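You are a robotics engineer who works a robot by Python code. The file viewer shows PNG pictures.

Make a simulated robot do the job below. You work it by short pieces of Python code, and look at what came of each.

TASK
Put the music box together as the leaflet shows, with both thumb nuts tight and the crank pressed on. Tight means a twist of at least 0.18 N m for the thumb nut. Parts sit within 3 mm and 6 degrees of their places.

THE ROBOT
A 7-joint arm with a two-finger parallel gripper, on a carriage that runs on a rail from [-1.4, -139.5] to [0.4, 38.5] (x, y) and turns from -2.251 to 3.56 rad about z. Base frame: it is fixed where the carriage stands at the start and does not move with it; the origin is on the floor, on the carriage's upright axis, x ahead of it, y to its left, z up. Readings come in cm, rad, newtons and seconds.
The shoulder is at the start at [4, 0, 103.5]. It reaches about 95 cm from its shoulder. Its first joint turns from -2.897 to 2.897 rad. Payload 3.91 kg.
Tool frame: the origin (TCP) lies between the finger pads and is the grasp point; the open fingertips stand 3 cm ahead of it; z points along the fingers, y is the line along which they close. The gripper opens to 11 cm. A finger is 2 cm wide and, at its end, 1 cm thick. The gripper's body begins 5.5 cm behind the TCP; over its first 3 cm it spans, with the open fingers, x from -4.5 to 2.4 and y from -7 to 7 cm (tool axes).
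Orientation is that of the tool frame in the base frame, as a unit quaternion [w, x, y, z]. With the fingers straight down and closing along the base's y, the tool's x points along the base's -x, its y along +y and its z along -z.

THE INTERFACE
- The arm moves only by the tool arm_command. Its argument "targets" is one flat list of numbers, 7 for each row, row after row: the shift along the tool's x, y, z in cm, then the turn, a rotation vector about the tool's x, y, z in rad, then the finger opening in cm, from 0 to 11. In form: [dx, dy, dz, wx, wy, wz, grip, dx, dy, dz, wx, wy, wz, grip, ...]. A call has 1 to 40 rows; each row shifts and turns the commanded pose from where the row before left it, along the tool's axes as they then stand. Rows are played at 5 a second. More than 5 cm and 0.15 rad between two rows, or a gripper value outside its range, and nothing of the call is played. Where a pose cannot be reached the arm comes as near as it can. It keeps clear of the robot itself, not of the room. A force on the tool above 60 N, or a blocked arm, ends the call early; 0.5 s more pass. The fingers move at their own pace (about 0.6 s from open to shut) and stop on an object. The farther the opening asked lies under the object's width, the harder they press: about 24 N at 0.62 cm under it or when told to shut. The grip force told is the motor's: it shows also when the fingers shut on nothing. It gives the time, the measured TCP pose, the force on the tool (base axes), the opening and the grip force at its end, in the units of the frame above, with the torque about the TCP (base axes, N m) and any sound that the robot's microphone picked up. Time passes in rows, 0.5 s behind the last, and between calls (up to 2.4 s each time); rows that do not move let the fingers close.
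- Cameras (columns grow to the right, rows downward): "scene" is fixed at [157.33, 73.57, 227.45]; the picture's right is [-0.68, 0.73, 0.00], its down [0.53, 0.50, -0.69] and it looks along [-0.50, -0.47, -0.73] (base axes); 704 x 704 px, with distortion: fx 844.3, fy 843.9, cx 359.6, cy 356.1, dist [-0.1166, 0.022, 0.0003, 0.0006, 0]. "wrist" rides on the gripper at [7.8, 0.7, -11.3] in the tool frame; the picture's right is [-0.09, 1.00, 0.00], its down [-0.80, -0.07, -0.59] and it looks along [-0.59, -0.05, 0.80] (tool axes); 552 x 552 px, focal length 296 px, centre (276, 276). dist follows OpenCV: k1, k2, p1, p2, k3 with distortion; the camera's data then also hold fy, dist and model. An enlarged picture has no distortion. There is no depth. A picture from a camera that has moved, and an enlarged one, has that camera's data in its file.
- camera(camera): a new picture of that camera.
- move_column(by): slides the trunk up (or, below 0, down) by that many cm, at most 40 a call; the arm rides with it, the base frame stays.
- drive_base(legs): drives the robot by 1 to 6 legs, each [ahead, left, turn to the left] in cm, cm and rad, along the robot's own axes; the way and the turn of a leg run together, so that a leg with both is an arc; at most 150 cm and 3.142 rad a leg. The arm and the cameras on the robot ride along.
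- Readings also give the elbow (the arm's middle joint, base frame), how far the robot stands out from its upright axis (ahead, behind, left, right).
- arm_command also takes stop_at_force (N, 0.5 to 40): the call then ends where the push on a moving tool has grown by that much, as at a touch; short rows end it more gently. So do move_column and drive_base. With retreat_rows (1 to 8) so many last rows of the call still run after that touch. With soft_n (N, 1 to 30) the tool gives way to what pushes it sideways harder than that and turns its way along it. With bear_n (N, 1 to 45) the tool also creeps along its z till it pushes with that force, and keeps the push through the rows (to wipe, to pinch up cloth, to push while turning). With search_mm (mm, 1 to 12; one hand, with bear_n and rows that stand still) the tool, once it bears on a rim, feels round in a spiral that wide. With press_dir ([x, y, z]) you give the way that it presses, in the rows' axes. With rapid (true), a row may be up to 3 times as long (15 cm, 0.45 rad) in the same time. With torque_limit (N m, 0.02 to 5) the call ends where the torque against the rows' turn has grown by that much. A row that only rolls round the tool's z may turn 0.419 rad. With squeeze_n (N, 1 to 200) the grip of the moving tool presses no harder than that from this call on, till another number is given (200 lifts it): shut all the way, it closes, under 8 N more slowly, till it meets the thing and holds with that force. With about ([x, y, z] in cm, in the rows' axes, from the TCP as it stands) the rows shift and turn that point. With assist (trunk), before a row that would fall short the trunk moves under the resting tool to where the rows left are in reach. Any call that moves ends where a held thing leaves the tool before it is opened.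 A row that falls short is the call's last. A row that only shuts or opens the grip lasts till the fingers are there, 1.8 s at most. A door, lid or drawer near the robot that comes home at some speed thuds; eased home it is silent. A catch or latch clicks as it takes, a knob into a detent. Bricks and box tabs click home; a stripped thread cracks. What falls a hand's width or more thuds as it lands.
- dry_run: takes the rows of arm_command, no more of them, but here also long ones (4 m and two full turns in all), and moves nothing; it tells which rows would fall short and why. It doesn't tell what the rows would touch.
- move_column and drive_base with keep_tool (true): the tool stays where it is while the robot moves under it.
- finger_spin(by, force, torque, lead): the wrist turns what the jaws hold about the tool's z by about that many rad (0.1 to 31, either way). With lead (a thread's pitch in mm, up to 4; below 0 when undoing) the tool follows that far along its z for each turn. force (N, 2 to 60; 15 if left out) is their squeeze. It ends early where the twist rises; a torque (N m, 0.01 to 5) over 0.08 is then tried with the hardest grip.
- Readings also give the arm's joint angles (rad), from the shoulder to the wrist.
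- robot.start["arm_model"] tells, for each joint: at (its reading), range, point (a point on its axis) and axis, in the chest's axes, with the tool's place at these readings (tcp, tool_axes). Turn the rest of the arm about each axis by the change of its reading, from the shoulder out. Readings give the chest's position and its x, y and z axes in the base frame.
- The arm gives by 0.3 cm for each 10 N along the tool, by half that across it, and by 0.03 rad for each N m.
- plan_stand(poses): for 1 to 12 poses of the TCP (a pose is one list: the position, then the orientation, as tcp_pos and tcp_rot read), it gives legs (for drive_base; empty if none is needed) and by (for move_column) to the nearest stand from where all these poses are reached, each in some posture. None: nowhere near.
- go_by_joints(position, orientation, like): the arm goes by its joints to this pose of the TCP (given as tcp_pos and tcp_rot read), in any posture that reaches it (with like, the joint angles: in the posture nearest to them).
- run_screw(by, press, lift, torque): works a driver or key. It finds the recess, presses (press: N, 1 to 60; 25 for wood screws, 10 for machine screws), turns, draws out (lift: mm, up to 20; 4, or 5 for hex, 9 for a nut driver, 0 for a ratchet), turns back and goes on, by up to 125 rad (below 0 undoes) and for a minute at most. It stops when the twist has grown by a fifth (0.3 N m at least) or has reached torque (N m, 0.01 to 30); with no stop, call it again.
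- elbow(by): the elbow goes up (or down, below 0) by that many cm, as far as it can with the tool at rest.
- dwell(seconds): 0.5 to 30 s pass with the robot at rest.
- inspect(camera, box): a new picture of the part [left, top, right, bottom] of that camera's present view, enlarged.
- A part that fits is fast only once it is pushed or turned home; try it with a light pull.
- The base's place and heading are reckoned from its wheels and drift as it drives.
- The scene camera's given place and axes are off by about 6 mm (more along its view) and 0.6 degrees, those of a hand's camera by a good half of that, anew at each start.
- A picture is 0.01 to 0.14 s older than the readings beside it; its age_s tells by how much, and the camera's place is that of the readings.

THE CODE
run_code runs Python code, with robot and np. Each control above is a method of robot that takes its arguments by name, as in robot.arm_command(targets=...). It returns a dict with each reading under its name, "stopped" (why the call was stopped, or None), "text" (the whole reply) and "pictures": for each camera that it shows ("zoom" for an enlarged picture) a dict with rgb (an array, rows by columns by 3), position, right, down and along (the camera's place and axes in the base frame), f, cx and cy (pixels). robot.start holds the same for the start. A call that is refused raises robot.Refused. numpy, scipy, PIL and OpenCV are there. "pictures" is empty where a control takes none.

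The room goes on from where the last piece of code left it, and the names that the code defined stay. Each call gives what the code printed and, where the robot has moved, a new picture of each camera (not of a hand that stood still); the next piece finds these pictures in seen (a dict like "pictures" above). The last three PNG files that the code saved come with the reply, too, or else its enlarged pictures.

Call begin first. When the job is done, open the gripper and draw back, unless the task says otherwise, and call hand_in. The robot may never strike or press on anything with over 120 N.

Request:
begin()

```text
The code runs in /workdir/runs/start0.
time_s: 0.0
tcp_pos: [34.31, -29.92, 116.0]
tcp_rot: [0.0, 0.0, 1.0, 0.0]
force: [0.4, -0.7, -0.3]
wrist_torque: [0.01, 0.0, 0.03]
opening: 10.98
grip_force: 0.0
joint angles: [0.424, 0.082, -0.38, 1.726, 0.031, 1.34, -0.81]
elbow: [9.27, -3.86, 140.74]
trunk travel left (down, up): [-48.0, 11.0]
robot x, y, heading: [0.04, 0.1, 0.004]
stands out: [39.7, 20.9, 59.6, 160.6]
chest position: [0.01, 0.02, 103.49]
chest axes: [[1.0, 0.0, 0.0], [0.0, 1.0, 0.0], [0.0, 0.0, 1.0]]
at 0 s; pictures: scene, wrist
```

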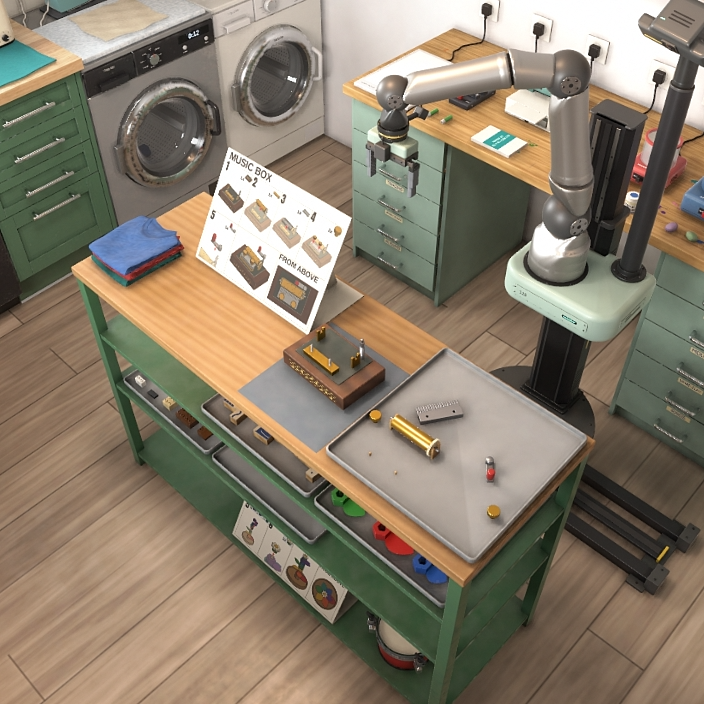

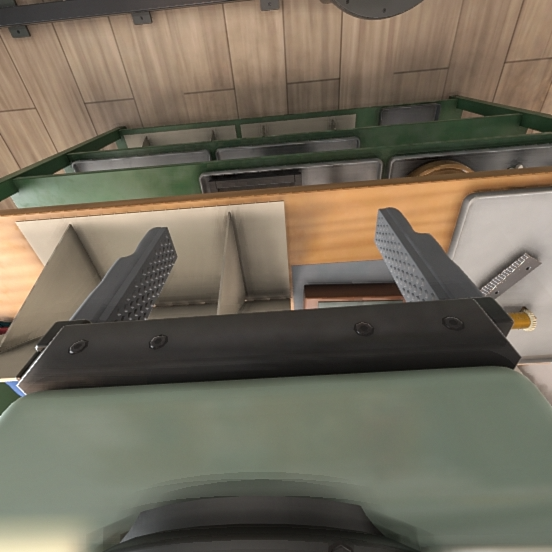

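```python
from PIL import Image
def save(p,name):
    Image.fromarray(p['rgb']).save(name)
r=robot.inspect(camera='scene',box=[190,140,360,340]); save(r['pictures']['zoom'],'a.png')
print(r['text'])
r=robot.inspect(camera='scene',box=[270,310,400,420]); save(r['pictures']['zoom'],'b.png')
r=robot.inspect(camera='scene',box=[350,380,520,540]); save(r['pictures']['zoom'],'c.png')
print(robot.start.keys())
print(robot.start['arm_model'])
```

```text
3.47 times; it has an f, cx and cy of its own
dict_keys(['stopped', 'text', 'time_s', 'tcp_pos', 'tcp_rot', 'force', 'wrist_torque', 'opening', 'grip_force', 'joint angles', 'elbow', 'trunk travel left (down, up)', 'robot x, y, heading', 'stands out', 'chest position', 'chest axes', 'pictures', 'arm_model'])
{'at': [0.42464, 0.08116, -0.37978, 1.72648, 0.03072, 1.33954, -0.81036], 'range': [[-2.86234, 2.86234], [-1.46608, 2.05949], [-2.56563, 2.56563], [0.03491, 2.56563], [-2.86234, 2.86234], [-2.00713, 2.00713], [-3.00197, 3.00197]], 'point': [[4.0, 0.0, -16.0], [4.0, 0.0, 0.0], [4.84, -0.38, 11.36], [9.42, -3.99, 37.59], [17.83, -12.66, 38.63], [34.25, -29.93, 33.02], [34.25, -29.93, 26.02]], 'axis': [[0.0, 0.0, -1.0], [0.412, 0.9112, 0.0], [0.0739, -0.0334, 0.9967], [0.7193, 0.694, -0.0301], [0.6709, -0.7053, -0.229], [0.7245, 0.6892, -0.0001], [0.0, -0.0002, -1.0]], 'slides': [False, False, False, False, False, False, False], 'tcp': [34.25, -29.93, 12.52], 'tool_axes': [[-1.0, 0.0001, 0.0], [0.0001, 1.0, -0.0002], [0.0, -0.0002, -1.0]]}
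at 0 s; pictures: a.png, b.png, c.png
```

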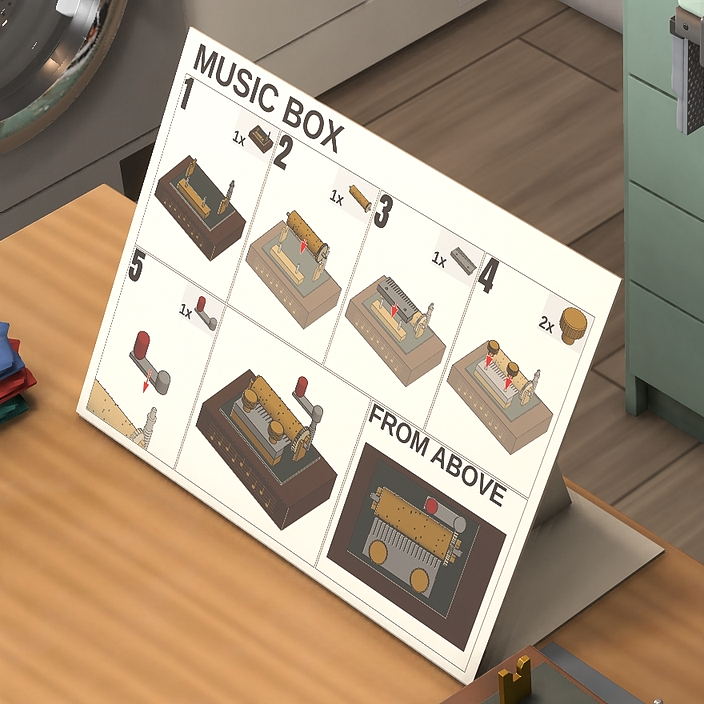

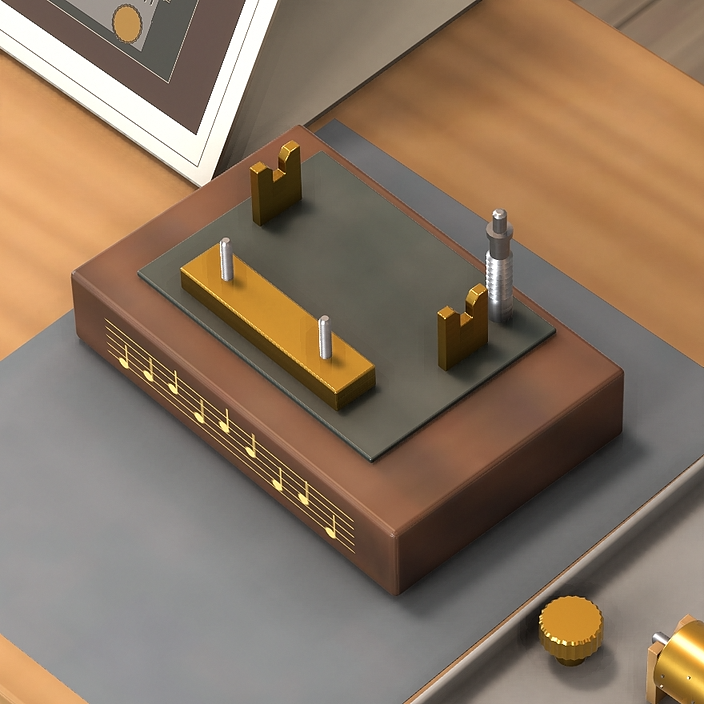

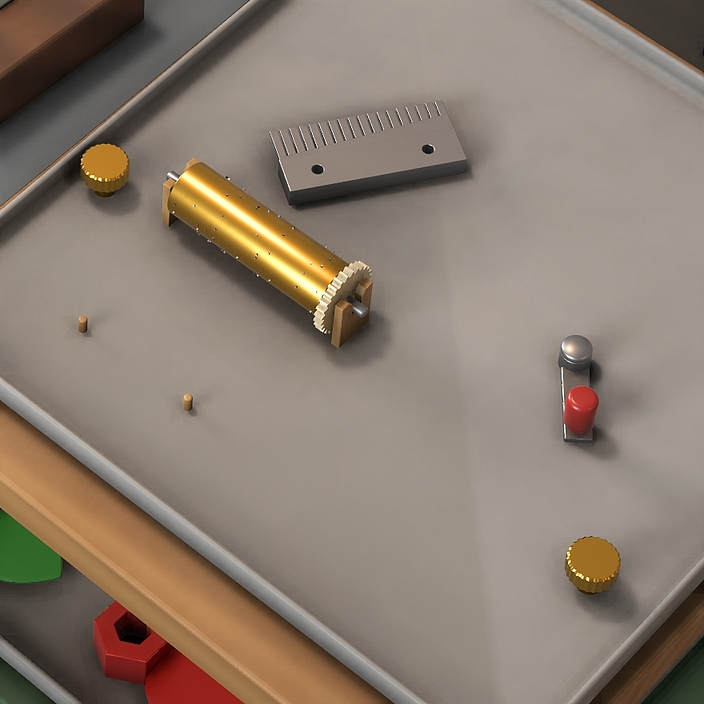

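```python
r=robot.inspect(camera='scene',box=[205,150,295,240]); save(r['pictures']['zoom'],'a.png')
r=robot.inspect(camera='scene',box=[255,190,345,280]); save(r['pictures']['zoom'],'b.png')
r=robot.inspect(camera='scene',box=[222,230,322,330]); save(r['pictures']['zoom'],'c.png')
print({k:v for k,v in r['pictures']['zoom'].items() if k!='rgb'})
print({k:v for k,v in robot.start['pictures']['scene'].items() if k!='rgb'})
print({k:v for k,v in robot.start['pictures']['wrist'].items() if k!='rgb'})
```

```text
{'position': array([157.33,  73.57, 227.45]), 'right': array([-0.6826,  0.7308,  0.    ]), 'down': array([ 0.532 ,  0.4969, -0.6857]), 'along': array([-0.5011, -0.468 , -0.7279]), 'f': 5893.7, 'cx': 966.5, 'cy': 886.2, 'age_s': 0.029}
{'position': array([157.33,  73.57, 227.45]), 'right': array([-0.6826,  0.7308,  0.    ]), 'down': array([ 0.532 ,  0.4969, -0.6857]), 'along': array([-0.5011, -0.468 , -0.7279]), 'f': 844.3, 'cx': 359.6, 'cy': 356.1, 'fy': 843.9, 'dist': array([-0.1166,  0.022 ,  0.0003,  0.0006,  0.    ]), 'model': 'radial', 'age_s': 0.029}
{'position': array([ 26.34, -29.23, 127.31]), 'right': array([ 8.760e-02,  9.961e-01, -3.000e-04]), 'down': array([ 0.8008, -0.0702,  0.5948]), 'along': array([ 0.5925, -0.0523, -0.8039]), 'f': 295.9, 'cx': 276.0, 'cy': 276.0, 'age_s': 0.049}
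at 0 s; pictures: a.png, b.png, c.png
```

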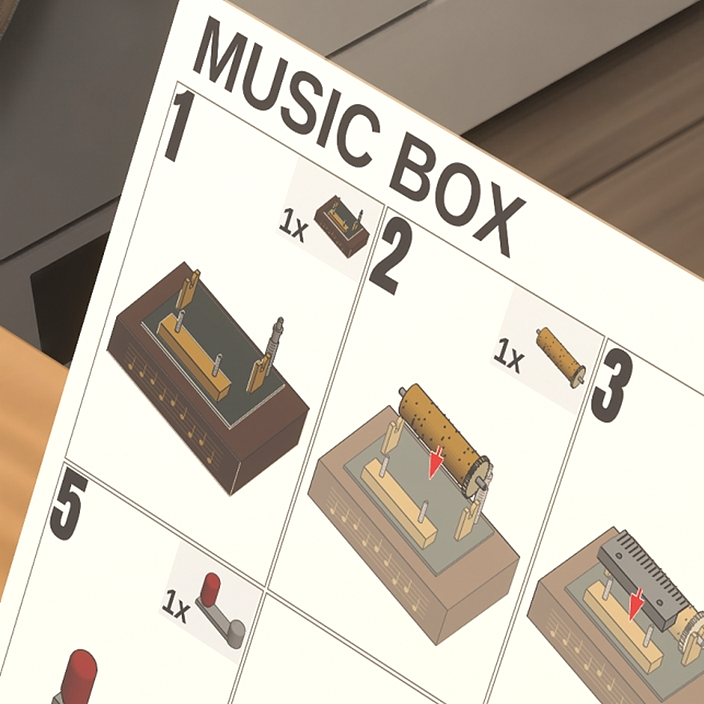

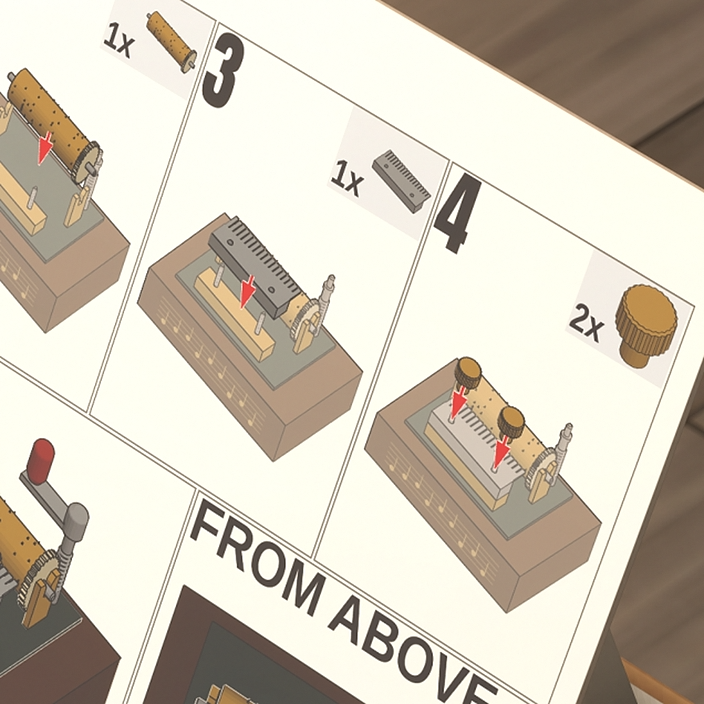

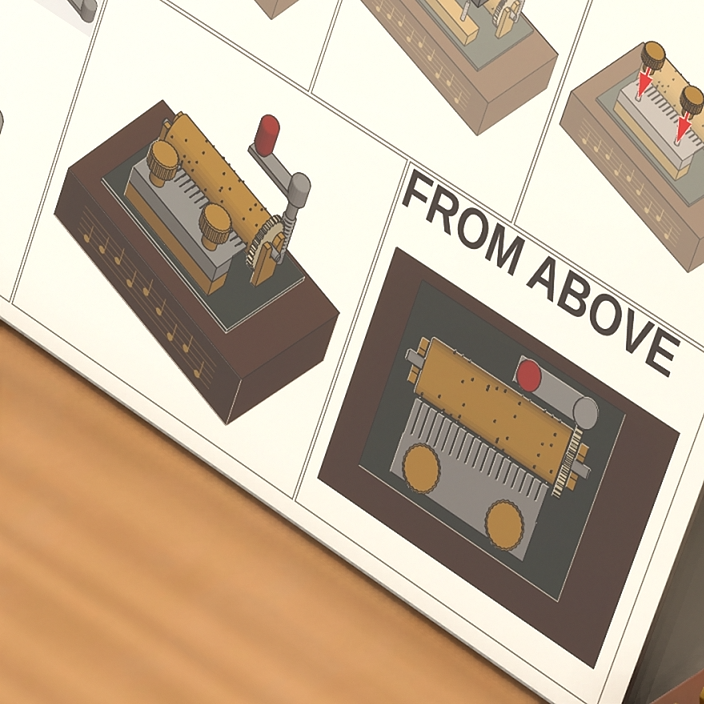

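```python
import cv2
from scipy.spatial.transform import Rotation as Rot
np.set_printoptions(precision=3,suppress=True,linewidth=150)
def ray(p,u,v):
    if 'dist' in p and p.get('dist') is not None:
        K=np.array([[p['f'],0,p['cx']],[0,p.get('fy',p['f']),p['cy']],[0,0,1.]])
        x,y=cv2.undistortPoints(np.array([[[u,v]]],float),K,np.array(p['dist'],float))[0,0]
    else:
        x=(u-p['cx'])/p['f']; y=(v-p['cy'])/p['f']
    d=x*np.array(p['right'])+y*np.array(p['down'])+np.array(p['along'])
    return np.array(p['position'],float),d/np.linalg.norm(d)
def atz(p,u,v,z):
    o,d=ray(p,u,v); return o+d*(z-o[2])/d[2]
def tri(*obs):
    A=np.zeros((3,3));b=np.zeros(3);rs=[]
    for p,u,v in obs:
        o,d=ray(p,u,v);M=np.eye(3)-np.outer(d,d);A+=M;b+=M@o;rs.append((o,M))
    X=np.linalg.solve(A,b)
    return X,[round(float(np.linalg.norm(M@(X-o))),3) for o,M in rs]
def proj(p,X):
    d=np.array(X,float)-p['position'];c=np.array([d@p['right'],d@p['down'],d@p['along']])
    if 'dist' in p and p.get('dist') is not None:
        K=np.array([[p['f'],0,p['cx']],[0,p.get('fy',p['f']),p['cy']],[0,0,1.]])
        return cv2.projectPoints(c[None],np.zeros(3),np.zeros(3),K,np.array(p['dist'],float))[0].ravel()
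    return np.array([p['cx']+p['f']*c[0]/c[2],p['cy']+p['f']*c[1]/c[2]])
S0=robot.start['pictures']['scene'];W0=robot.start['pictures']['wrist']
print(tri((S0,440,411),(W0,511,274)))
print(tri((S0,447,348),(W0,466,194)))
print(tri((S0,363,295),(W0,284,202)))
for n,(u,v) in dict(box=(335,360),nut1=(375,414),cyl=(415,436),comb=(440,411),crank=(490,468),nut2=(493,512),leafTL=(228,148),leafBR=(308,333),leafBL=(197,257)).items():
    print(n,atz(S0,u,v,90))
```

```text
(array([59.853,  7.367, 86.606]), [0.761, 0.761])
(array([44.438, -3.865, 86.527]), [0.215, 0.215])
(array([ 43.92 , -30.207,  85.955]), [0.761, 0.761])
box [ 67.319 -17.992  90.   ]
nut1 [72.722 -1.021 90.   ]
cyl [71.434  8.933 90.   ]
comb [62.764  8.463 90.   ]
crank [67.378 25.175 90.   ]
nut2 [75.265 31.889 90.   ]
leafTL [  27.506 -100.874   90.   ]
leafBR [ 65.468 -28.445  90.   ]
leafBL [ 65.606 -68.452  90.   ]
at 0 s; pictures: none, as the robot has not moved
```

```python
print(atz(S0,197,257,85),atz(S0,308,333,85))
for z in (100,105,108,110,112): print(z,atz(S0,228,148,z),atz(S0,351,216,z))
last=robot.start
def RofQ(q): return Rot.from_quat([q[1],q[2],q[3],q[0]]).as_matrix()
def QofR(R):
    q=Rot.from_matrix(R).as_quat(); return [q[3],q[0],q[1],q[2]]
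R0=np.array([[-1,0,0],[0,1,0],[0,0,-1.]])
def Rz(a): return Rot.from_rotvec([0,0,a]).as_matrix()
def Rdown(yaw,tilt=0): return Rz(yaw)@R0@Rot.from_rotvec([0,tilt,0]).as_matrix()
def pose(r=None):
    r=r or last
    return np.array(r['tcp_pos'],float),RofQ(r['tcp_rot'])
def rows_to(p0,Ra,p1,Rb,grip,step=3.0,rstep=0.12):
    rv=Rot.from_matrix(Ra.T@Rb).as_rotvec()
    n=int(max(1,np.ceil(np.linalg.norm(p1-p0)/step),np.ceil(np.linalg.norm(rv)/rstep)))
    rows=[];R=Ra.copy()
    for i in range(n):
        rows.append(list(R.T@(p1-p0)/n)+list(rv/n)+[grip]); R=R@Rot.from_rotvec(rv/n).as_matrix()
    return rows
G=11.0
def show(r):
    p,R=pose(r)
    yaw=np.arctan2(-R[0,1],R[1,1])
    print('t',r['time_s'],'p',p,'yaw %.4f'%yaw,'z',R[:,2],'F',r['force'],'T',r['wrist_torque'],'open',r['opening'],'gf',r['grip_force'],'stop',r['stopped'])
def cmd(rows,quiet=False,**k):
    global last
    last=robot.arm_command(targets=[float(x) for r in rows for x in r],**k)
    if not quiet: show(last)
    return last
def goto(p,R=None,grip=None,step=3.0,rstep=0.12,quiet=False,**k):
    global G
    if grip is not None: G=grip
    p0,Ra=pose()
    if R is None: R=Ra
    rows=rows_to(p0,Ra,np.array(p,float),R,G,step,rstep)
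    while len(rows)>40:
        cmd(rows[:40],quiet=True,**k); rows=rows[40:]
        if last['stopped']: show(last); return last
    return cmd(rows,quiet=quiet,**k)
def dry(p,R):
    p0,Ra=pose()
    rows=rows_to(p0,Ra,np.array(p,float),R,G,5,0.15)
    print(robot.dry_run(targets=[float(x) for r in rows for x in r])['text'])
dry([40,0,118],R0)
dry([66,10,112],R0)
print(robot.plan_stand(poses=[[64,-20,92,0,0,1,0],[72,30,87,0,0,1,0],[70,0,87,0,0,1,0]])['text'])
```

```text
[ 62.269 -73.618  85.   ] [ 62.126 -32.156  85.   ]
100 [ 36.951 -88.183 100.   ] [ 36.306 -42.37  100.   ]
105 [ 41.674 -81.837 105.   ] [ 41.054 -37.822 105.   ]
108 [ 44.507 -78.029 108.   ] [ 43.903 -35.092 108.   ]
110 [ 46.396 -75.491 110.   ] [ 45.802 -33.273 110.   ]
112 [ 48.285 -72.953 112.   ] [ 47.701 -31.454 112.   ]
every row is in reach
every row is in reach
legs: [[0.15, 13.99, 0.0]]
by: 0.0
at 0 s; pictures: scene, wrist
```

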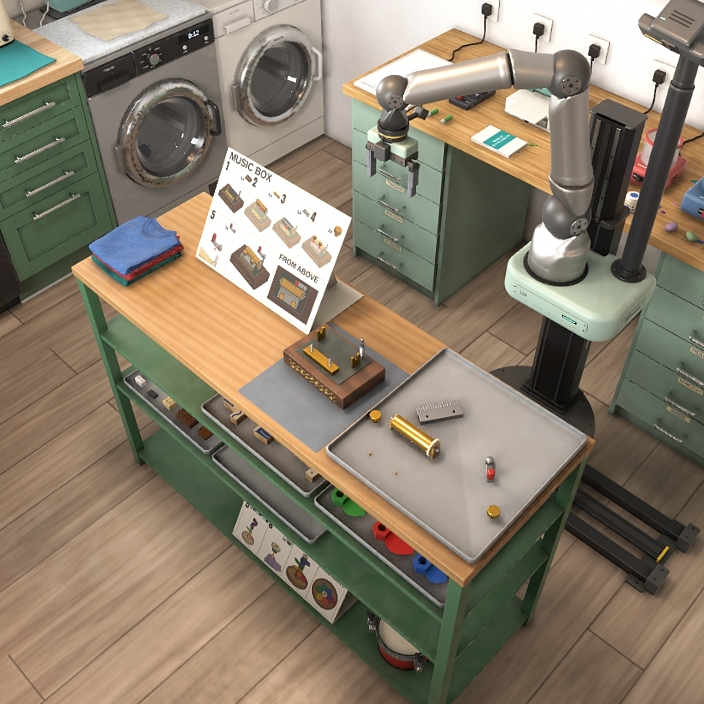

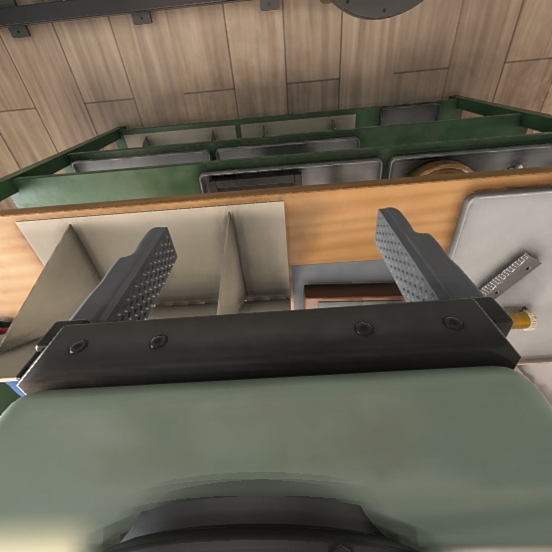

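```python
goto([36,-8,118],R0)
goto([62,-8,112],R0)
goto([64,-16,106],R0)
```

```text
t 2.1 p [ 36.01  -7.83 118.11] yaw -0.0000 z [ 0.    -0.002 -1.   ] F [0.3, -0.4, -0.1] T [-0.02, -0.01, -0.03] open 10.98 gf 0.1 stop None
t 4.4 p [ 62.05  -8.34 111.77] yaw -0.0000 z [ 0.  0. -1.] F [0.1, -0.1, 0.4] T [0.01, -0.03, 0.01] open 10.98 gf 0.1 stop None
t 5.7 p [ 63.97 -15.59 105.97] yaw -0.0000 z [ 0.  0. -1.] F [-0.3, -0.3, 0.7] T [-0.01, 0.0, -0.02] open 10.98 gf 0.0 stop None
at 6 s; pictures: scene, wrist
```

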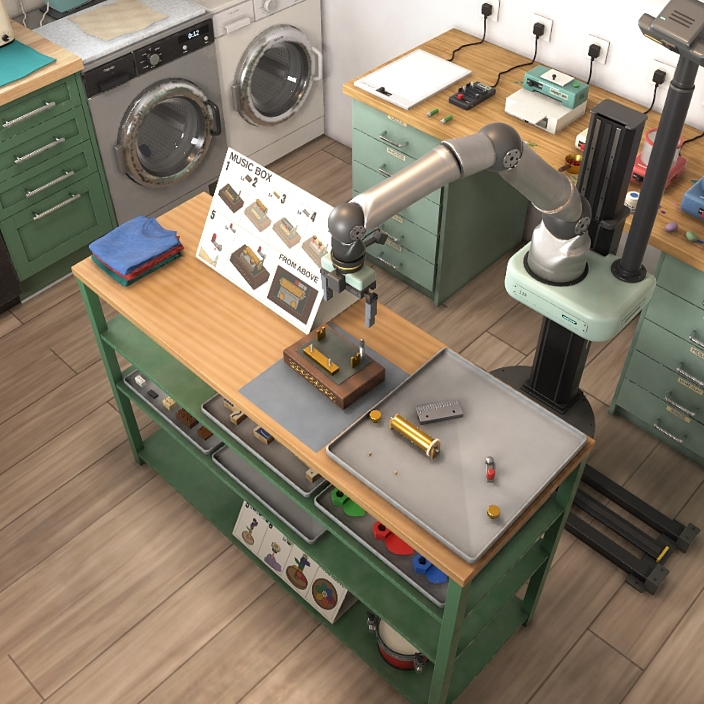

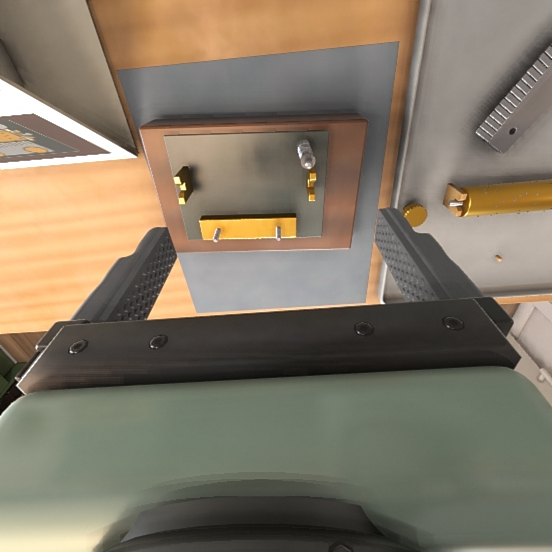

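```python
print(last['text'])
last=robot.dwell(seconds=1.0); print(last['text'])
r=robot.inspect(camera='wrist',box=[150,90,350,290]); Z1=r['pictures']['zoom']; save(Z1,'a.png')
print({k:v for k,v in Z1.items() if k!='rgb'}, Z1['rgb'].shape)
print(r.keys())
```

```text
time_s: 5.7
tcp_pos: [63.97, -15.59, 105.97]
tcp_rot: [0.0, 0.0, 1.0, 0.0]
force: [-0.3, -0.3, 0.7]
wrist_torque: [-0.01, 0.0, -0.02]
opening: 10.98
grip_force: 0.0
joint angles: [0.23, 0.651, -0.044, 1.162, 0.028, 1.33, -0.272]
elbow: [29.19, -6.25, 131.34]
joints allow a turn about the tool's z of: [3.665, -2.967]
trunk travel left (down, up): [-48.0, 11.0]
robot x, y, heading: [0.04, 0.1, 0.004]
stands out: [68.6, 20.9, 59.6, 160.6]
chest position: [-0.0, 0.03, 103.49]
chest axes: [[1.0, 0.0, 0.0001], [0.0, 1.0, -0.0001], [-0.0001, 0.0001, 1.0]]
time_s: 6.7
tcp_pos: [63.97, -15.57, 105.99]
tcp_rot: [0.0, 0.0, 1.0, 0.0]
force: [0.1, -1.3, -0.1]
mean force: [-0.17, 0.3, -0.04]
wrist_torque: [0.01, 0.02, 0.01]
opening: 10.98
grip_force: 0.0
joint angles: [0.23, 0.649, -0.044, 1.164, 0.026, 1.328, -0.271]
elbow: [29.34, -6.08, 131.17]
trunk travel left (down, up): [-48.0, 11.0]
robot x, y, heading: [0.04, 0.1, 0.004]
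stands out: [68.6, 20.9, 59.6, 160.6]
chest position: [0.01, 0.02, 103.49]
chest axes: [[1.0, 0.0, 0.0], [0.0, 1.0, 0.0], [0.0, 0.0, 1.0]]
{'position': array([ 56.02, -14.95, 117.19]), 'right': array([0.089, 0.996, 0.001]), 'down': array([ 0.801, -0.072,  0.595]), 'along': array([ 0.592, -0.052, -0.804]), 'f': 816.7, 'cx': 347.8, 'cy': 513.4, 'age_s': 0.046} (552, 552, 3)
dict_keys(['stopped', 'text', '2.76 times; it has an f, cx and cy of its own', 'pictures'])
at 7 s; pictures: scene, wrist, a.png
```

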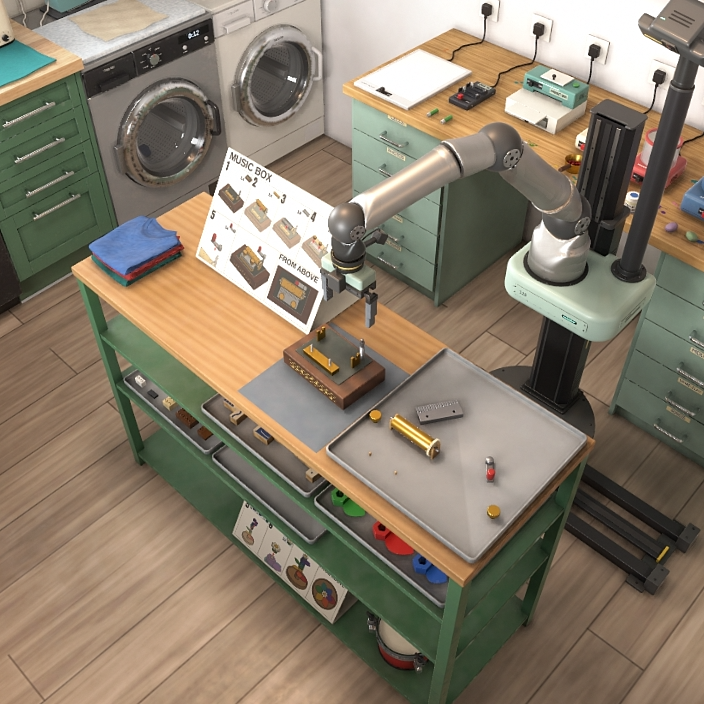

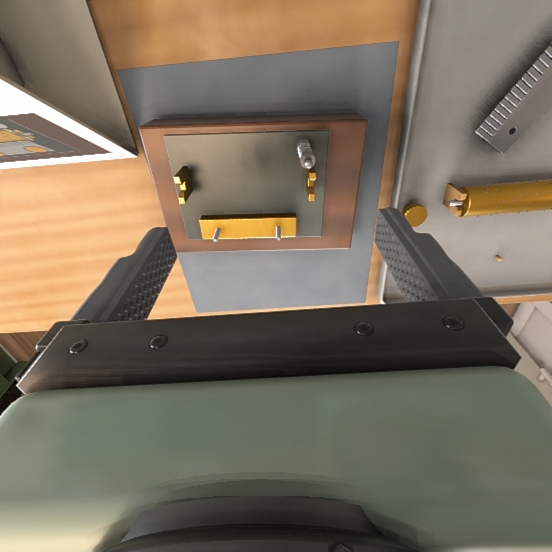

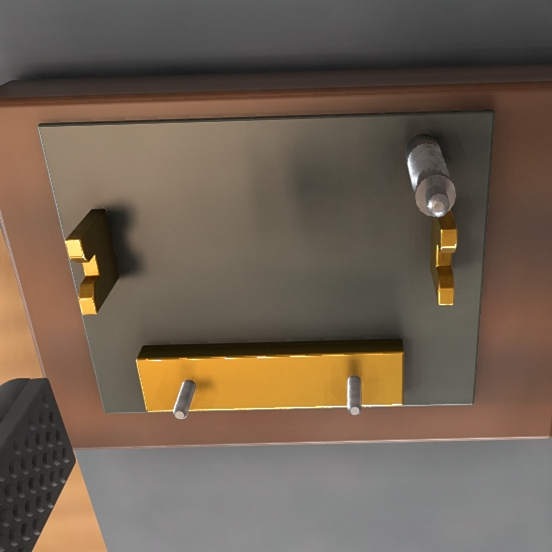

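```python
def wz(box):
    return robot.inspect(camera='wrist',box=[float(b) for b in box])['pictures']['zoom']
def gray(p): return cv2.cvtColor(p['rgb'],cv2.COLOR_RGB2GRAY).astype(np.float32)
box=[190,170,310,260]
Za=wz(box); ga=gray(Za)
T=ga[200:400,60:500] if ga.shape[0]>400 else ga[int(ga.shape[0]*.4):int(ga.shape[0]*.85),60:-60]
def tm(g,T):
    m=cv2.matchTemplate(g,T,cv2.TM_CCOEFF_NORMED); _,mx,_,(x,y)=cv2.minMaxLoc(m)
    def sp(a,b,c): return 0.5*(a-c)/(a-2*b+c)
    try: return np.array([x+sp(*m[y,x-1:x+2]),y+sp(*m[y-1:y+2,x]),mx])
    except: return np.array([x,y,mx])
print(ga.shape,Za['f'],tm(ga,T))
for d in [(0,0,0),(0,-.1,0),(0,-.1,0),(0,-.1,0),(0,.1,0),(0,.1,0),(0,.1,0),(.1,0,0),(.1,0,0),(-.1,0,0),(-.1,0,0)]:
    cmd([list(d)+[0,0,0,11]],quiet=True)
    Z=wz(box)
    print(d,last['tcp_pos'],last['tcp_rot'],Z['position']-np.array(last['tcp_pos']),tm(gray(Z),T))
```

```text
(552, 552) 1361.2 [ 60.002 199.999   1.   ]
(0, 0, 0) [63.97, -15.57, 105.98] [0.0, 0.0, 1.0, 0.0] [-7.95  0.62 11.21] [ 60.059 200.003   0.999]
(0, -0.1, 0) [63.79, -15.77, 106.12] [0.0, 0.0, 1.0, 0.0] [-7.75  0.78 11.15] [ 67.091 197.942   0.996]
(0, -0.1, 0) [63.84, -15.89, 106.05] [0.0, 0.0, 1.0, 0.0] [-7.9   0.72 11.23] [ 73.902 197.863   0.993]
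(0, -0.1, 0) [63.9, -16.14, 106.03] [0.0, 0.0, 1.0, 0.0] [-7.87  0.92 11.12] [ 81.077 197.21    0.99 ]
(0, 0.1, 0) [63.92, -16.02, 106.09] [0.0, 0.0, 1.0, 0.0] [-7.87  0.82 11.25] [ 76.801 194.838   0.991]
(0, 0.1, 0) [63.73, -15.75, 106.02] [0.0, 0.0, 1.0, 0.0] [-7.72  0.66 11.21] [ 73.922 197.377   0.986]
(0, 0.1, 0) [63.87, -15.67, 106.15] [0.0, 0.0, 1.0, 0.0] [-7.85  0.75 11.13] [ 66.742 197.694   0.989]
(0.1, 0, 0) [63.8, -15.82, 106.22] [0.0, 0.0, 1.0, 0.0] [-7.93  0.82 11.25] [ 70.704 197.665   0.983]
(0.1, 0, 0) [63.8, -15.82, 106.21] [0.0, 0.0, 1.0, 0.0] [-7.92  0.82 11.25] [ 71.224 198.119   0.986]
(-0.1, 0, 0) [63.81, -15.82, 106.2] [0.0, 0.0, 1.0, 0.0] [-7.93  0.82 11.26] [ 71.064 198.244   0.985]
(-0.1, 0, 0) [63.76, -15.78, 106.21] [0.0, 0.0, 1.0, 0.0] [-7.89  0.89 11.15] [ 70.85  200.179   0.989]
at 12 s; pictures: scene, wrist, 037_zoom.png, 039_zoom.png, 041_zoom.png
```

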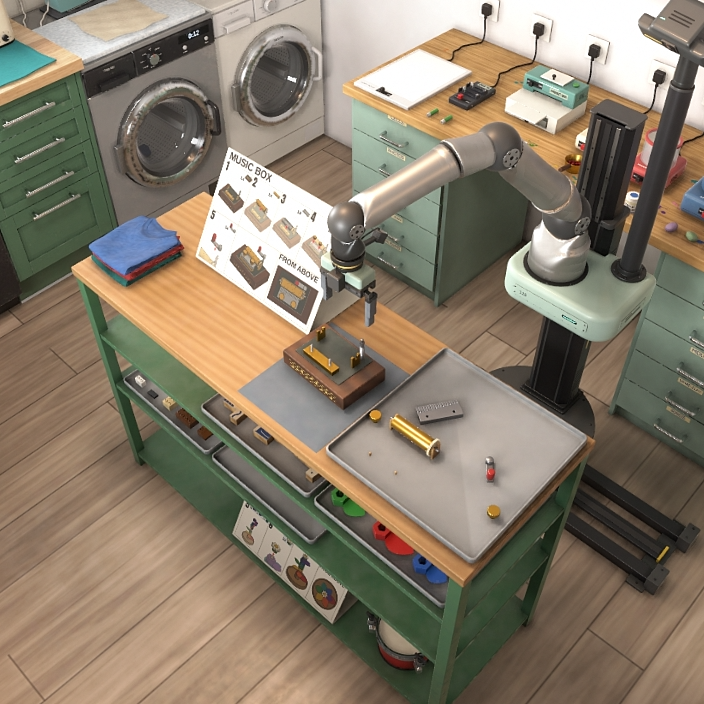

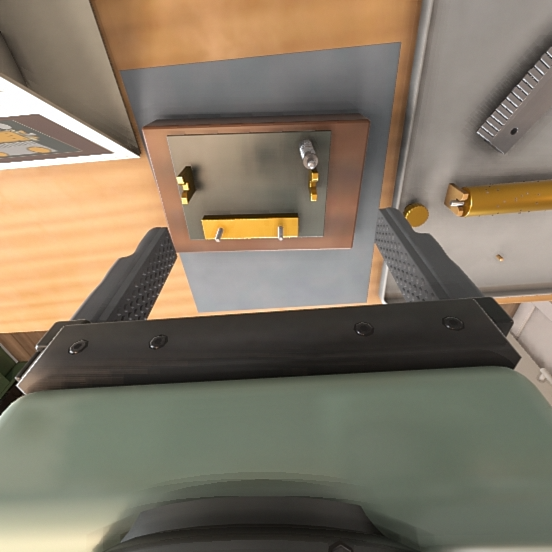

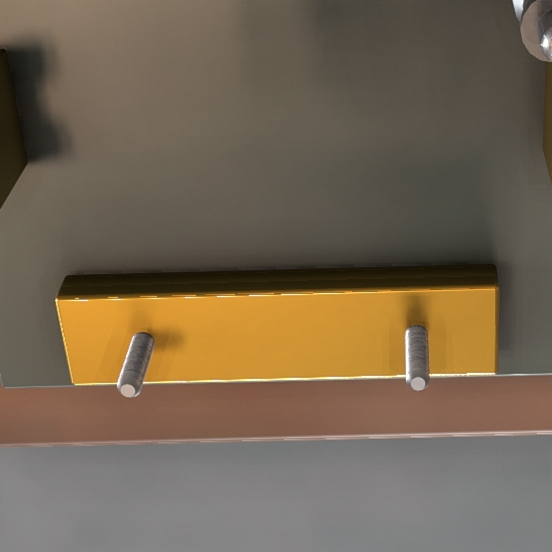

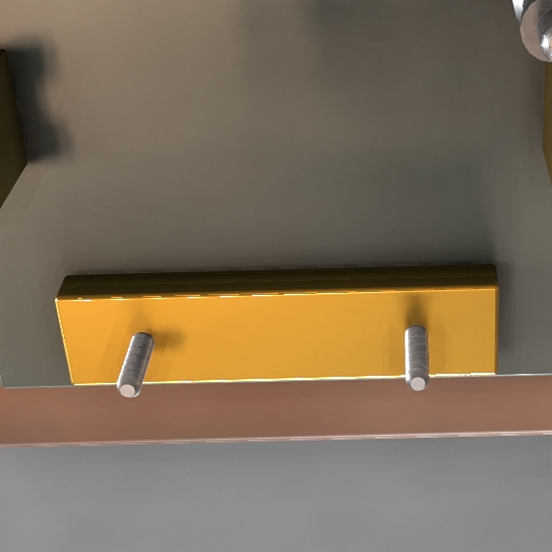

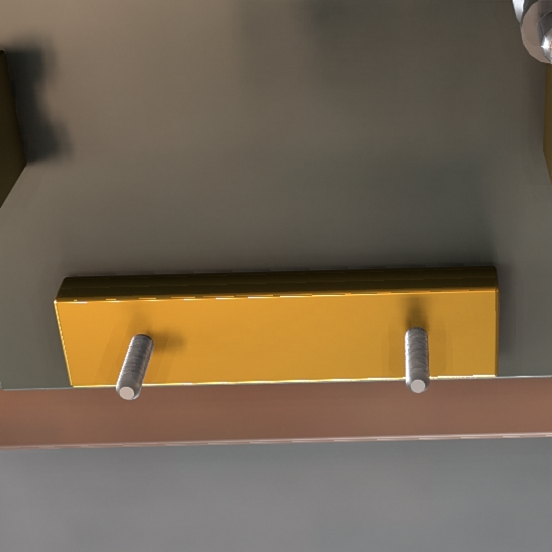

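```python
views={}
def grab(name,center=None,half=None,box=None,fn=None):
    """zoom picture about a world point (half = half width in px of the wrist view)"""
    W=robot.camera(camera='wrist')['pictures']['wrist']
    if box is None:
        u,v=proj(W,center); box=[u-half,v-half,u+half,v+half]
        sx=max(0,-box[0])-max(0,box[2]-552); sy=max(0,-box[1])-max(0,box[3]-552)
        box=[box[0]+sx,box[1]+sy,box[2]+sx,box[3]+sy]
    Z=wz([round(b) for b in box])
    Z=dict(Z); Z['tcp']=np.array(last['tcp_pos'],float); Z['R']=RofQ(last['tcp_rot']); Z['full']=W
    views[name]=Z
    if fn: save(Z,fn)
    return Z
SB=robot.inspect(camera='scene',box=[270,310,400,420])['pictures']['zoom']
print('worm top',tri((SB,499,212),(Z1,438,203)))
print('stud L',tri((SB,225,240),(Z1,180,413)))
print('stud R',tri((SB,324,318),(Z1,355,410)))
print('plate corner',tri((SB,373,460),(Z1,472,404)))
print('plate corner',tri((SB,556,330),(Z1,493,111)))
print('plate corner',tri((SB,138,272),(Z1,105,412)))
```

```text
worm top (array([ 62.467, -13.585,  95.971]), [0.504, 0.504])
stud L (array([ 69.439, -22.368,  93.045]), [0.622, 0.622])
stud R (array([ 69.775, -16.362,  93.197]), [0.566, 0.566])
plate corner (array([ 71.759, -11.919,  89.789]), [0.446, 0.446])
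plate corner (array([ 61.577, -11.294,  90.058]), [0.424, 0.424])
plate corner (array([ 70.994, -26.229,  89.547]), [0.593, 0.593])
at 12 s; pictures: 043_zoom.png
```

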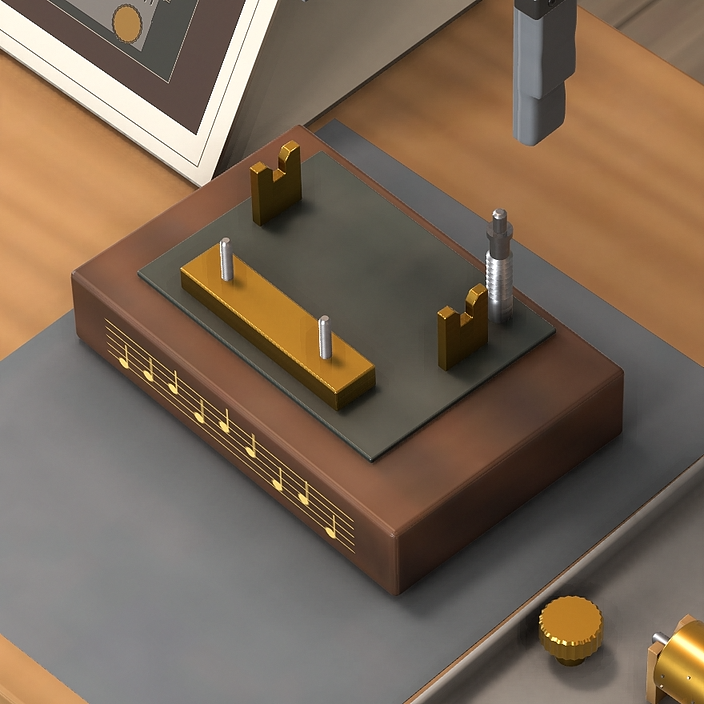

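```python
BC=np.array([66.3,-18.8,91.])
goto([66.5,-18.5,103],Rdown(0)); grab('A',BC,120,fn='a.png')
goto([65.5,-17,103.5],Rdown(-np.pi/4));
goto([66,-19,103],Rdown(-np.pi/2)); grab('B',BC,120,fn='b.png')
dry([64,-18.5,103],Rdown(-np.pi+0.01))
print(last['text'])
```

```text
t 12.5 p [ 66.55 -18.57 102.66] yaw -0.0000 z [ 0.  0. -1.] F [-0.2, 0.6, -0.6] T [0.0, 0.01, -0.04] open 10.98 gf 0.0 stop None
t 14.4 p [ 65.65 -16.86 103.66] yaw -0.7859 z [ 0.004  0.    -1.   ] F [0.3, -1.0, -0.2] T [0.02, 0.0, 0.01] open 10.98 gf 0.1 stop None
t 16.3 p [ 65.98 -19.1  103.21] yaw -1.5680 z [ 0.001  0.001 -1.   ] F [0.7, 0.0, -0.1] T [0.0, -0.01, 0.05] open 10.98 gf 0.0 stop None
every row is in reach
time_s: 16.3
tcp_pos: [65.98, -19.1, 103.21]
tcp_rot: [0.0, 0.706, 0.708, 0.001]
force: [0.7, 0.0, -0.1]
wrist_torque: [0.0, -0.01, 0.05]
opening: 10.98
grip_force: 0.0
joint angles: [0.12, 0.782, -0.354, 1.047, 0.253, 1.349, 1.134]
elbow: [32.83, -4.84, 128.05]
joints allow a turn about the tool's z of: [2.094, -4.538]
trunk travel left (down, up): [-48.0, 11.0]
robot x, y, heading: [0.04, 0.1, 0.004]
stands out: [73.0, 20.9, 59.6, 160.6]
chest position: [0.01, 0.02, 103.49]
chest axes: [[1.0, 0.0, 0.0], [0.0, 1.0, 0.0], [0.0, 0.0, 1.0]]
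at 16 s; pictures: scene, wrist, a.png, b.png
```

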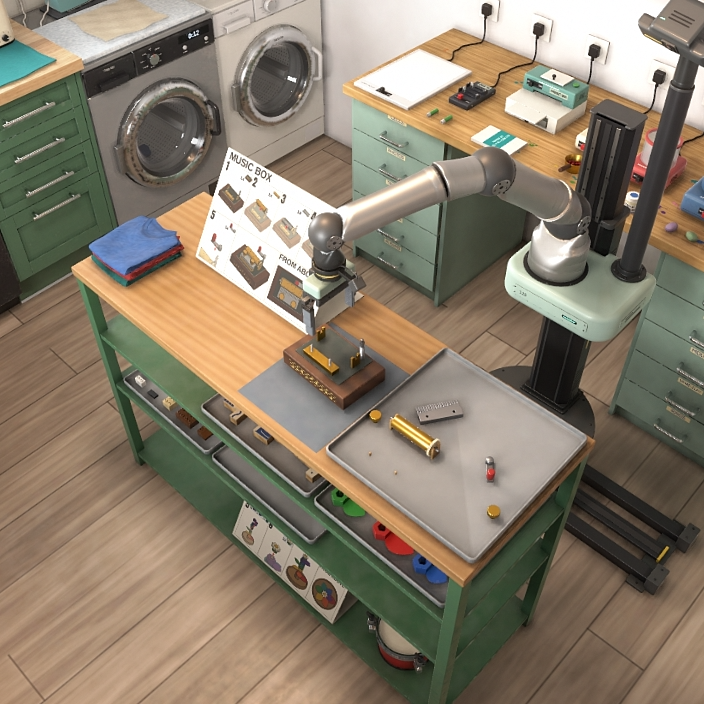

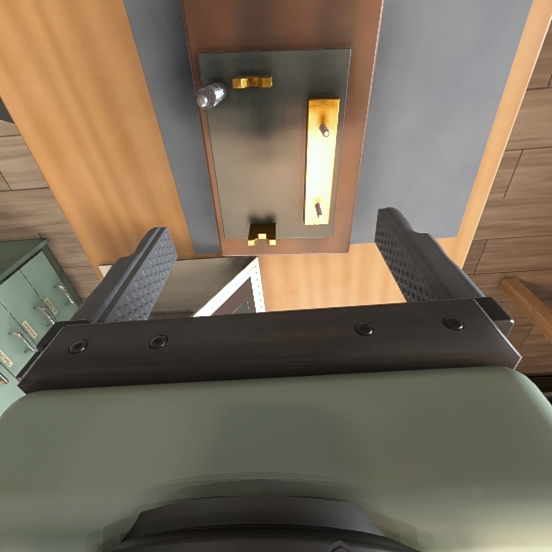

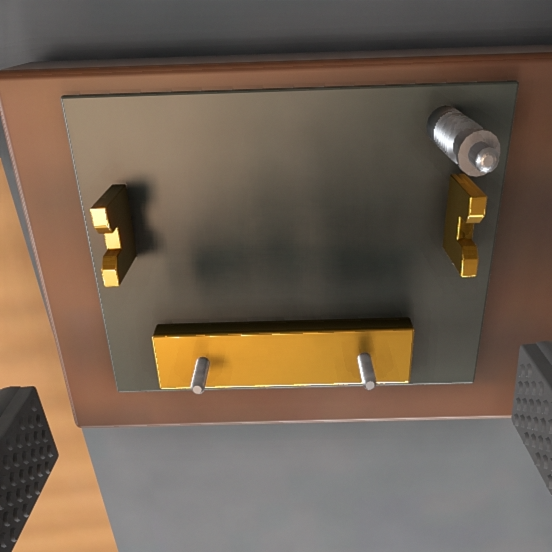

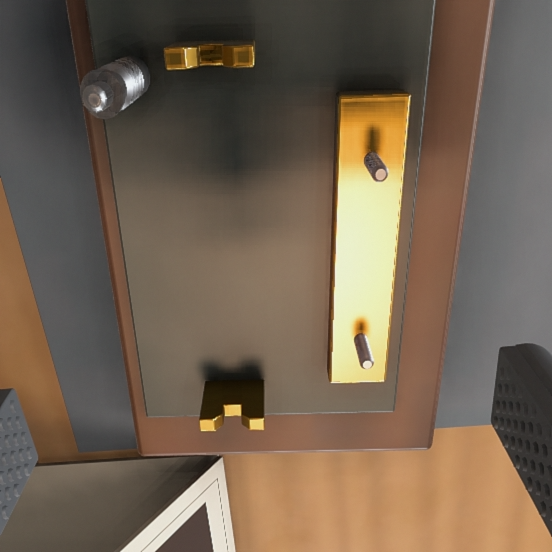

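```python
grab('Bw',[62.5,-13.6,95.5],30,fn='c.png')
goto([65,-19,103],Rdown(-np.pi*0.75))
goto([64,-18.5,103],Rdown(-np.pi+0.001)); grab('C',BC,120,fn='a.png')
grab('Cw',[62.5,-13.6,95.5],30,fn='b.png')
```

```text
t 18.1 p [ 64.78 -19.04 102.89] yaw -2.3557 z [-0.002 -0.001 -1.   ] F [0.7, -0.2, -0.2] T [0.02, -0.01, 0.01] open 10.98 gf 0.0 stop None
t 19.9 p [ 64.03 -18.41 103.  ] yaw -3.1396 z [-0.006 -0.    -1.   ] F [-0.7, 0.0, -0.7] T [-0.01, -0.02, 0.02] open 10.98 gf 0.0 stop None
at 20 s; pictures: scene, wrist, c.png, a.png, b.png
```

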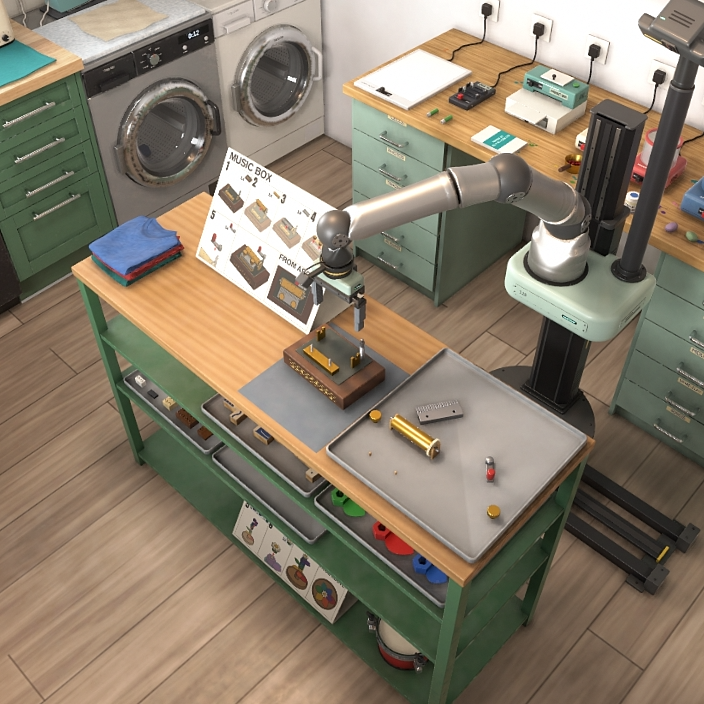

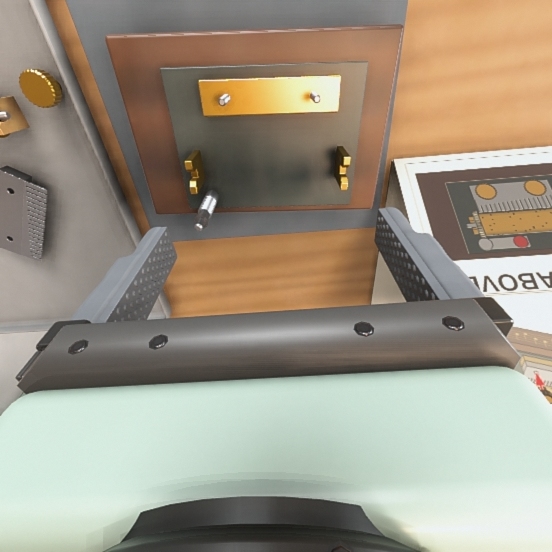

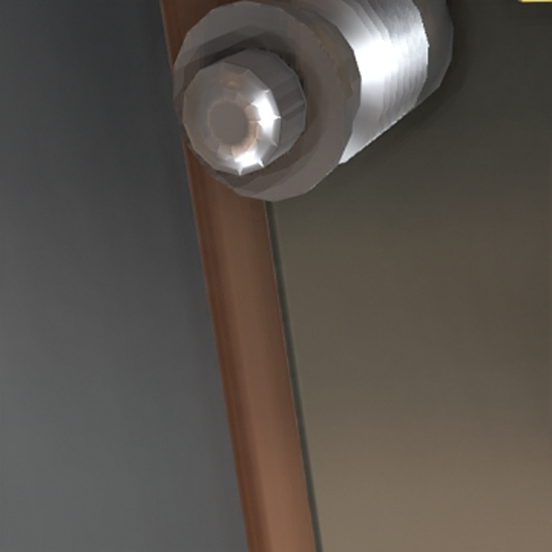

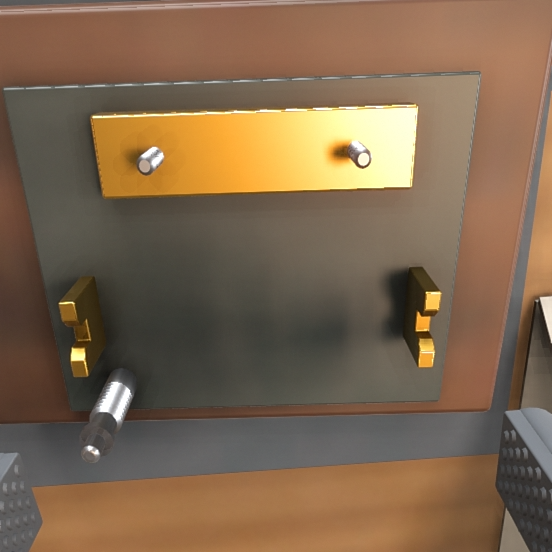

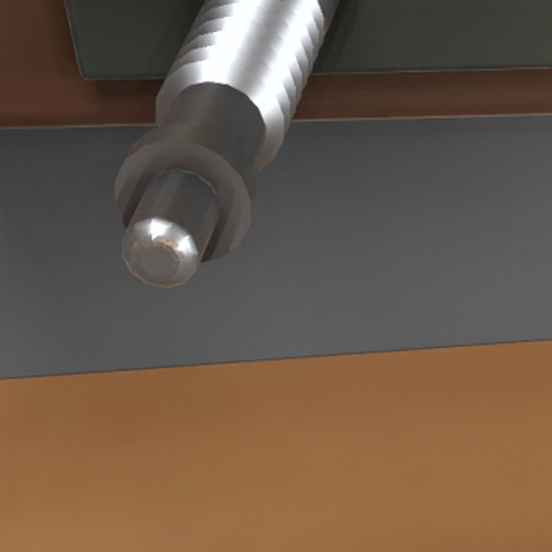

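```python
Z=wz([432,150,552,270]); save(Z,'a.png')
from scipy.optimize import least_squares
Z1=dict(Z1); Z1['tcp']=np.array([63.97,-15.57,105.99]); Z1['R']=R0.copy(); views['Z1']=Z1
obs={'Z1':dict(sL=(180,413),sR=(355,410),w=(438,203),pBL=(39,125),pBR=(493,111),pFR=(472,404),pFL=(105,412),bBL=(137,361),bBR=(403,352),bFR=(402,404),bFL=(147,411)),
'A':dict(sL=(197,390),sR=(370,386),w=(486,158),pBL=(62,97),pBR=(517,82),pFR=(474,382),pFL=(118,391),bBL=(153,337),bBR=(414,329),bFR=(410,383),bFL=(161,388)),
'B':dict(sR=(380,175),sL=(367,364),w=(94,100),pBL=(147,416),pFL=(394,411),bBR=(339,97),bFR=(410,95),bFL=(384,381),bBL=(332,382)),
'C':dict(sR=(144,167),sL=(363,159),w=(91,455),pFR=(4,88),pFL=(480,72),pBL=(439,401),pBR=(71,410),bFR=(91,115),bFL=(417,104),bBL=(412,187),bBR=(103,197))}
def camR(p): return np.array([p['right'],p['down'],p['along']]).T
for k,v in views.items():
    print(k,v['R'].T@(v['position']-v['tcp']),(v['R'].T@camR(v)).T.ravel())
Rtc0=np.mean([v['R'].T@camR(v) for v in views.values()],axis=0); U,_,Vt=np.linalg.svd(Rtc0); Rtc0=U@Vt
ttc0=np.mean([v['R'].T@(v['position']-v['tcp']) for v in views.values()],axis=0)
def BA(obs,verbose=True):
    names=sorted({n for o in obs.values() for n in o}); vs=list(obs)
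    X0=np.array([tri(*[(views[v],*obs[v][n]) for v in vs if n in obs[v]])[0] for n in names])
    def unpack(x): return x[:3],x[3:6],x[6:6+6*len(vs)].reshape(-1,6),x[6+6*len(vs):].reshape(-1,3)
    def res(x):
        dt,dr,dv,X=unpack(x); out=list(dt/0.4)+list(dr/0.007)
        Rtc=Rtc0@Rot.from_rotvec(dr).as_matrix()
        for i,v in enumerate(vs):
            V=views[v]; R=V['R']@Rot.from_rotvec(dv[i,3:]).as_matrix()
            tcp=0.5*(V['tcp']+V['position']-V['R']@ttc0)+dv[i,:3]
            out+=list(dv[i,:3]/0.045)+list(dv[i,3:]/0.0015)
            C=tcp+R@(ttc0+dt); Rc=R@Rtc
            for n,(u,w) in obs[v].items():
                c=Rc.T@(X[names.index(n)]-C)
                out+=[(V['cx']+V['f']*c[0]/c[2]-u)/0.8,(V['cy']+V['f']*c[1]/c[2]-w)/0.8]
        return np.array(out)
    s=least_squares(res,np.r_[np.zeros(6+6*len(vs)),X0.ravel()])
    dt,dr,dv,X=unpack(s.x); cov=np.linalg.inv(s.jac.T@s.jac)
    if verbose:
        print('cost',s.cost,len(s.fun),'dt',dt,'dr',dr,'sd',np.sqrt(np.diag(cov))[:6]); print(dv)
        for n,x in zip(names,X): print(n,x)
    return ttc0+dt,Rtc0@Rot.from_rotvec(dr).as_matrix(),dict(zip(names,X))
ttc,Rtc,P=BA(obs); print(ttc0,ttc)
```

```text
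A [  7.79   0.78 -11.39] [-0.089  0.996 -0.    -0.801 -0.072 -0.594 -0.592 -0.052  0.805]
B [  7.924   0.688 -10.978] [-0.091  0.996  0.003 -0.799 -0.071 -0.597 -0.594 -0.056  0.802]
Bw [  7.924   0.688 -10.978] [-0.091  0.996  0.003 -0.799 -0.071 -0.597 -0.594 -0.056  0.802]
C [  7.861   0.676 -11.277] [-0.091  0.996  0.    -0.801 -0.073 -0.594 -0.592 -0.054  0.804]
Cw [  7.861   0.676 -11.277] [-0.091  0.996  0.    -0.801 -0.073 -0.594 -0.592 -0.054  0.804]
Z1 [  7.95   0.62 -11.2 ] [-0.089  0.996 -0.001 -0.801 -0.072 -0.595 -0.592 -0.052  0.804]
cost 14.241400809863922 114 dt [-0.152  0.207 -0.01 ] dr [ 0.004  0.001 -0.002] sd [0.119 0.072 0.4   0.003 0.004 0.005]
[[ 0.011  0.015  0.006 -0.001  0.    -0.001]
 [-0.     0.005 -0.001  0.001  0.     0.   ]
 [-0.028 -0.009  0.012  0.    -0.    -0.   ]
 [ 0.018 -0.011 -0.017  0.     0.     0.   ]]
bBL [ 68.362 -23.361  90.417]
bBR [ 68.88  -13.852  90.386]
bFL [ 70.438 -23.481  90.353]
bFR [ 71.011 -13.982  90.376]
pBL [ 60.703 -24.901  89.148]
pBR [ 61.562 -10.628  89.153]
pFL [ 71.015 -25.534  89.117]
pFR [ 71.86  -11.254  89.17 ]
sL [ 69.462 -21.656  92.622]
sR [ 69.804 -15.674  92.721]
w [ 62.499 -12.909  95.13 ]
[  7.885   0.688 -11.183] [  7.733   0.895 -11.193]
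at 20 s; pictures: a.png
```

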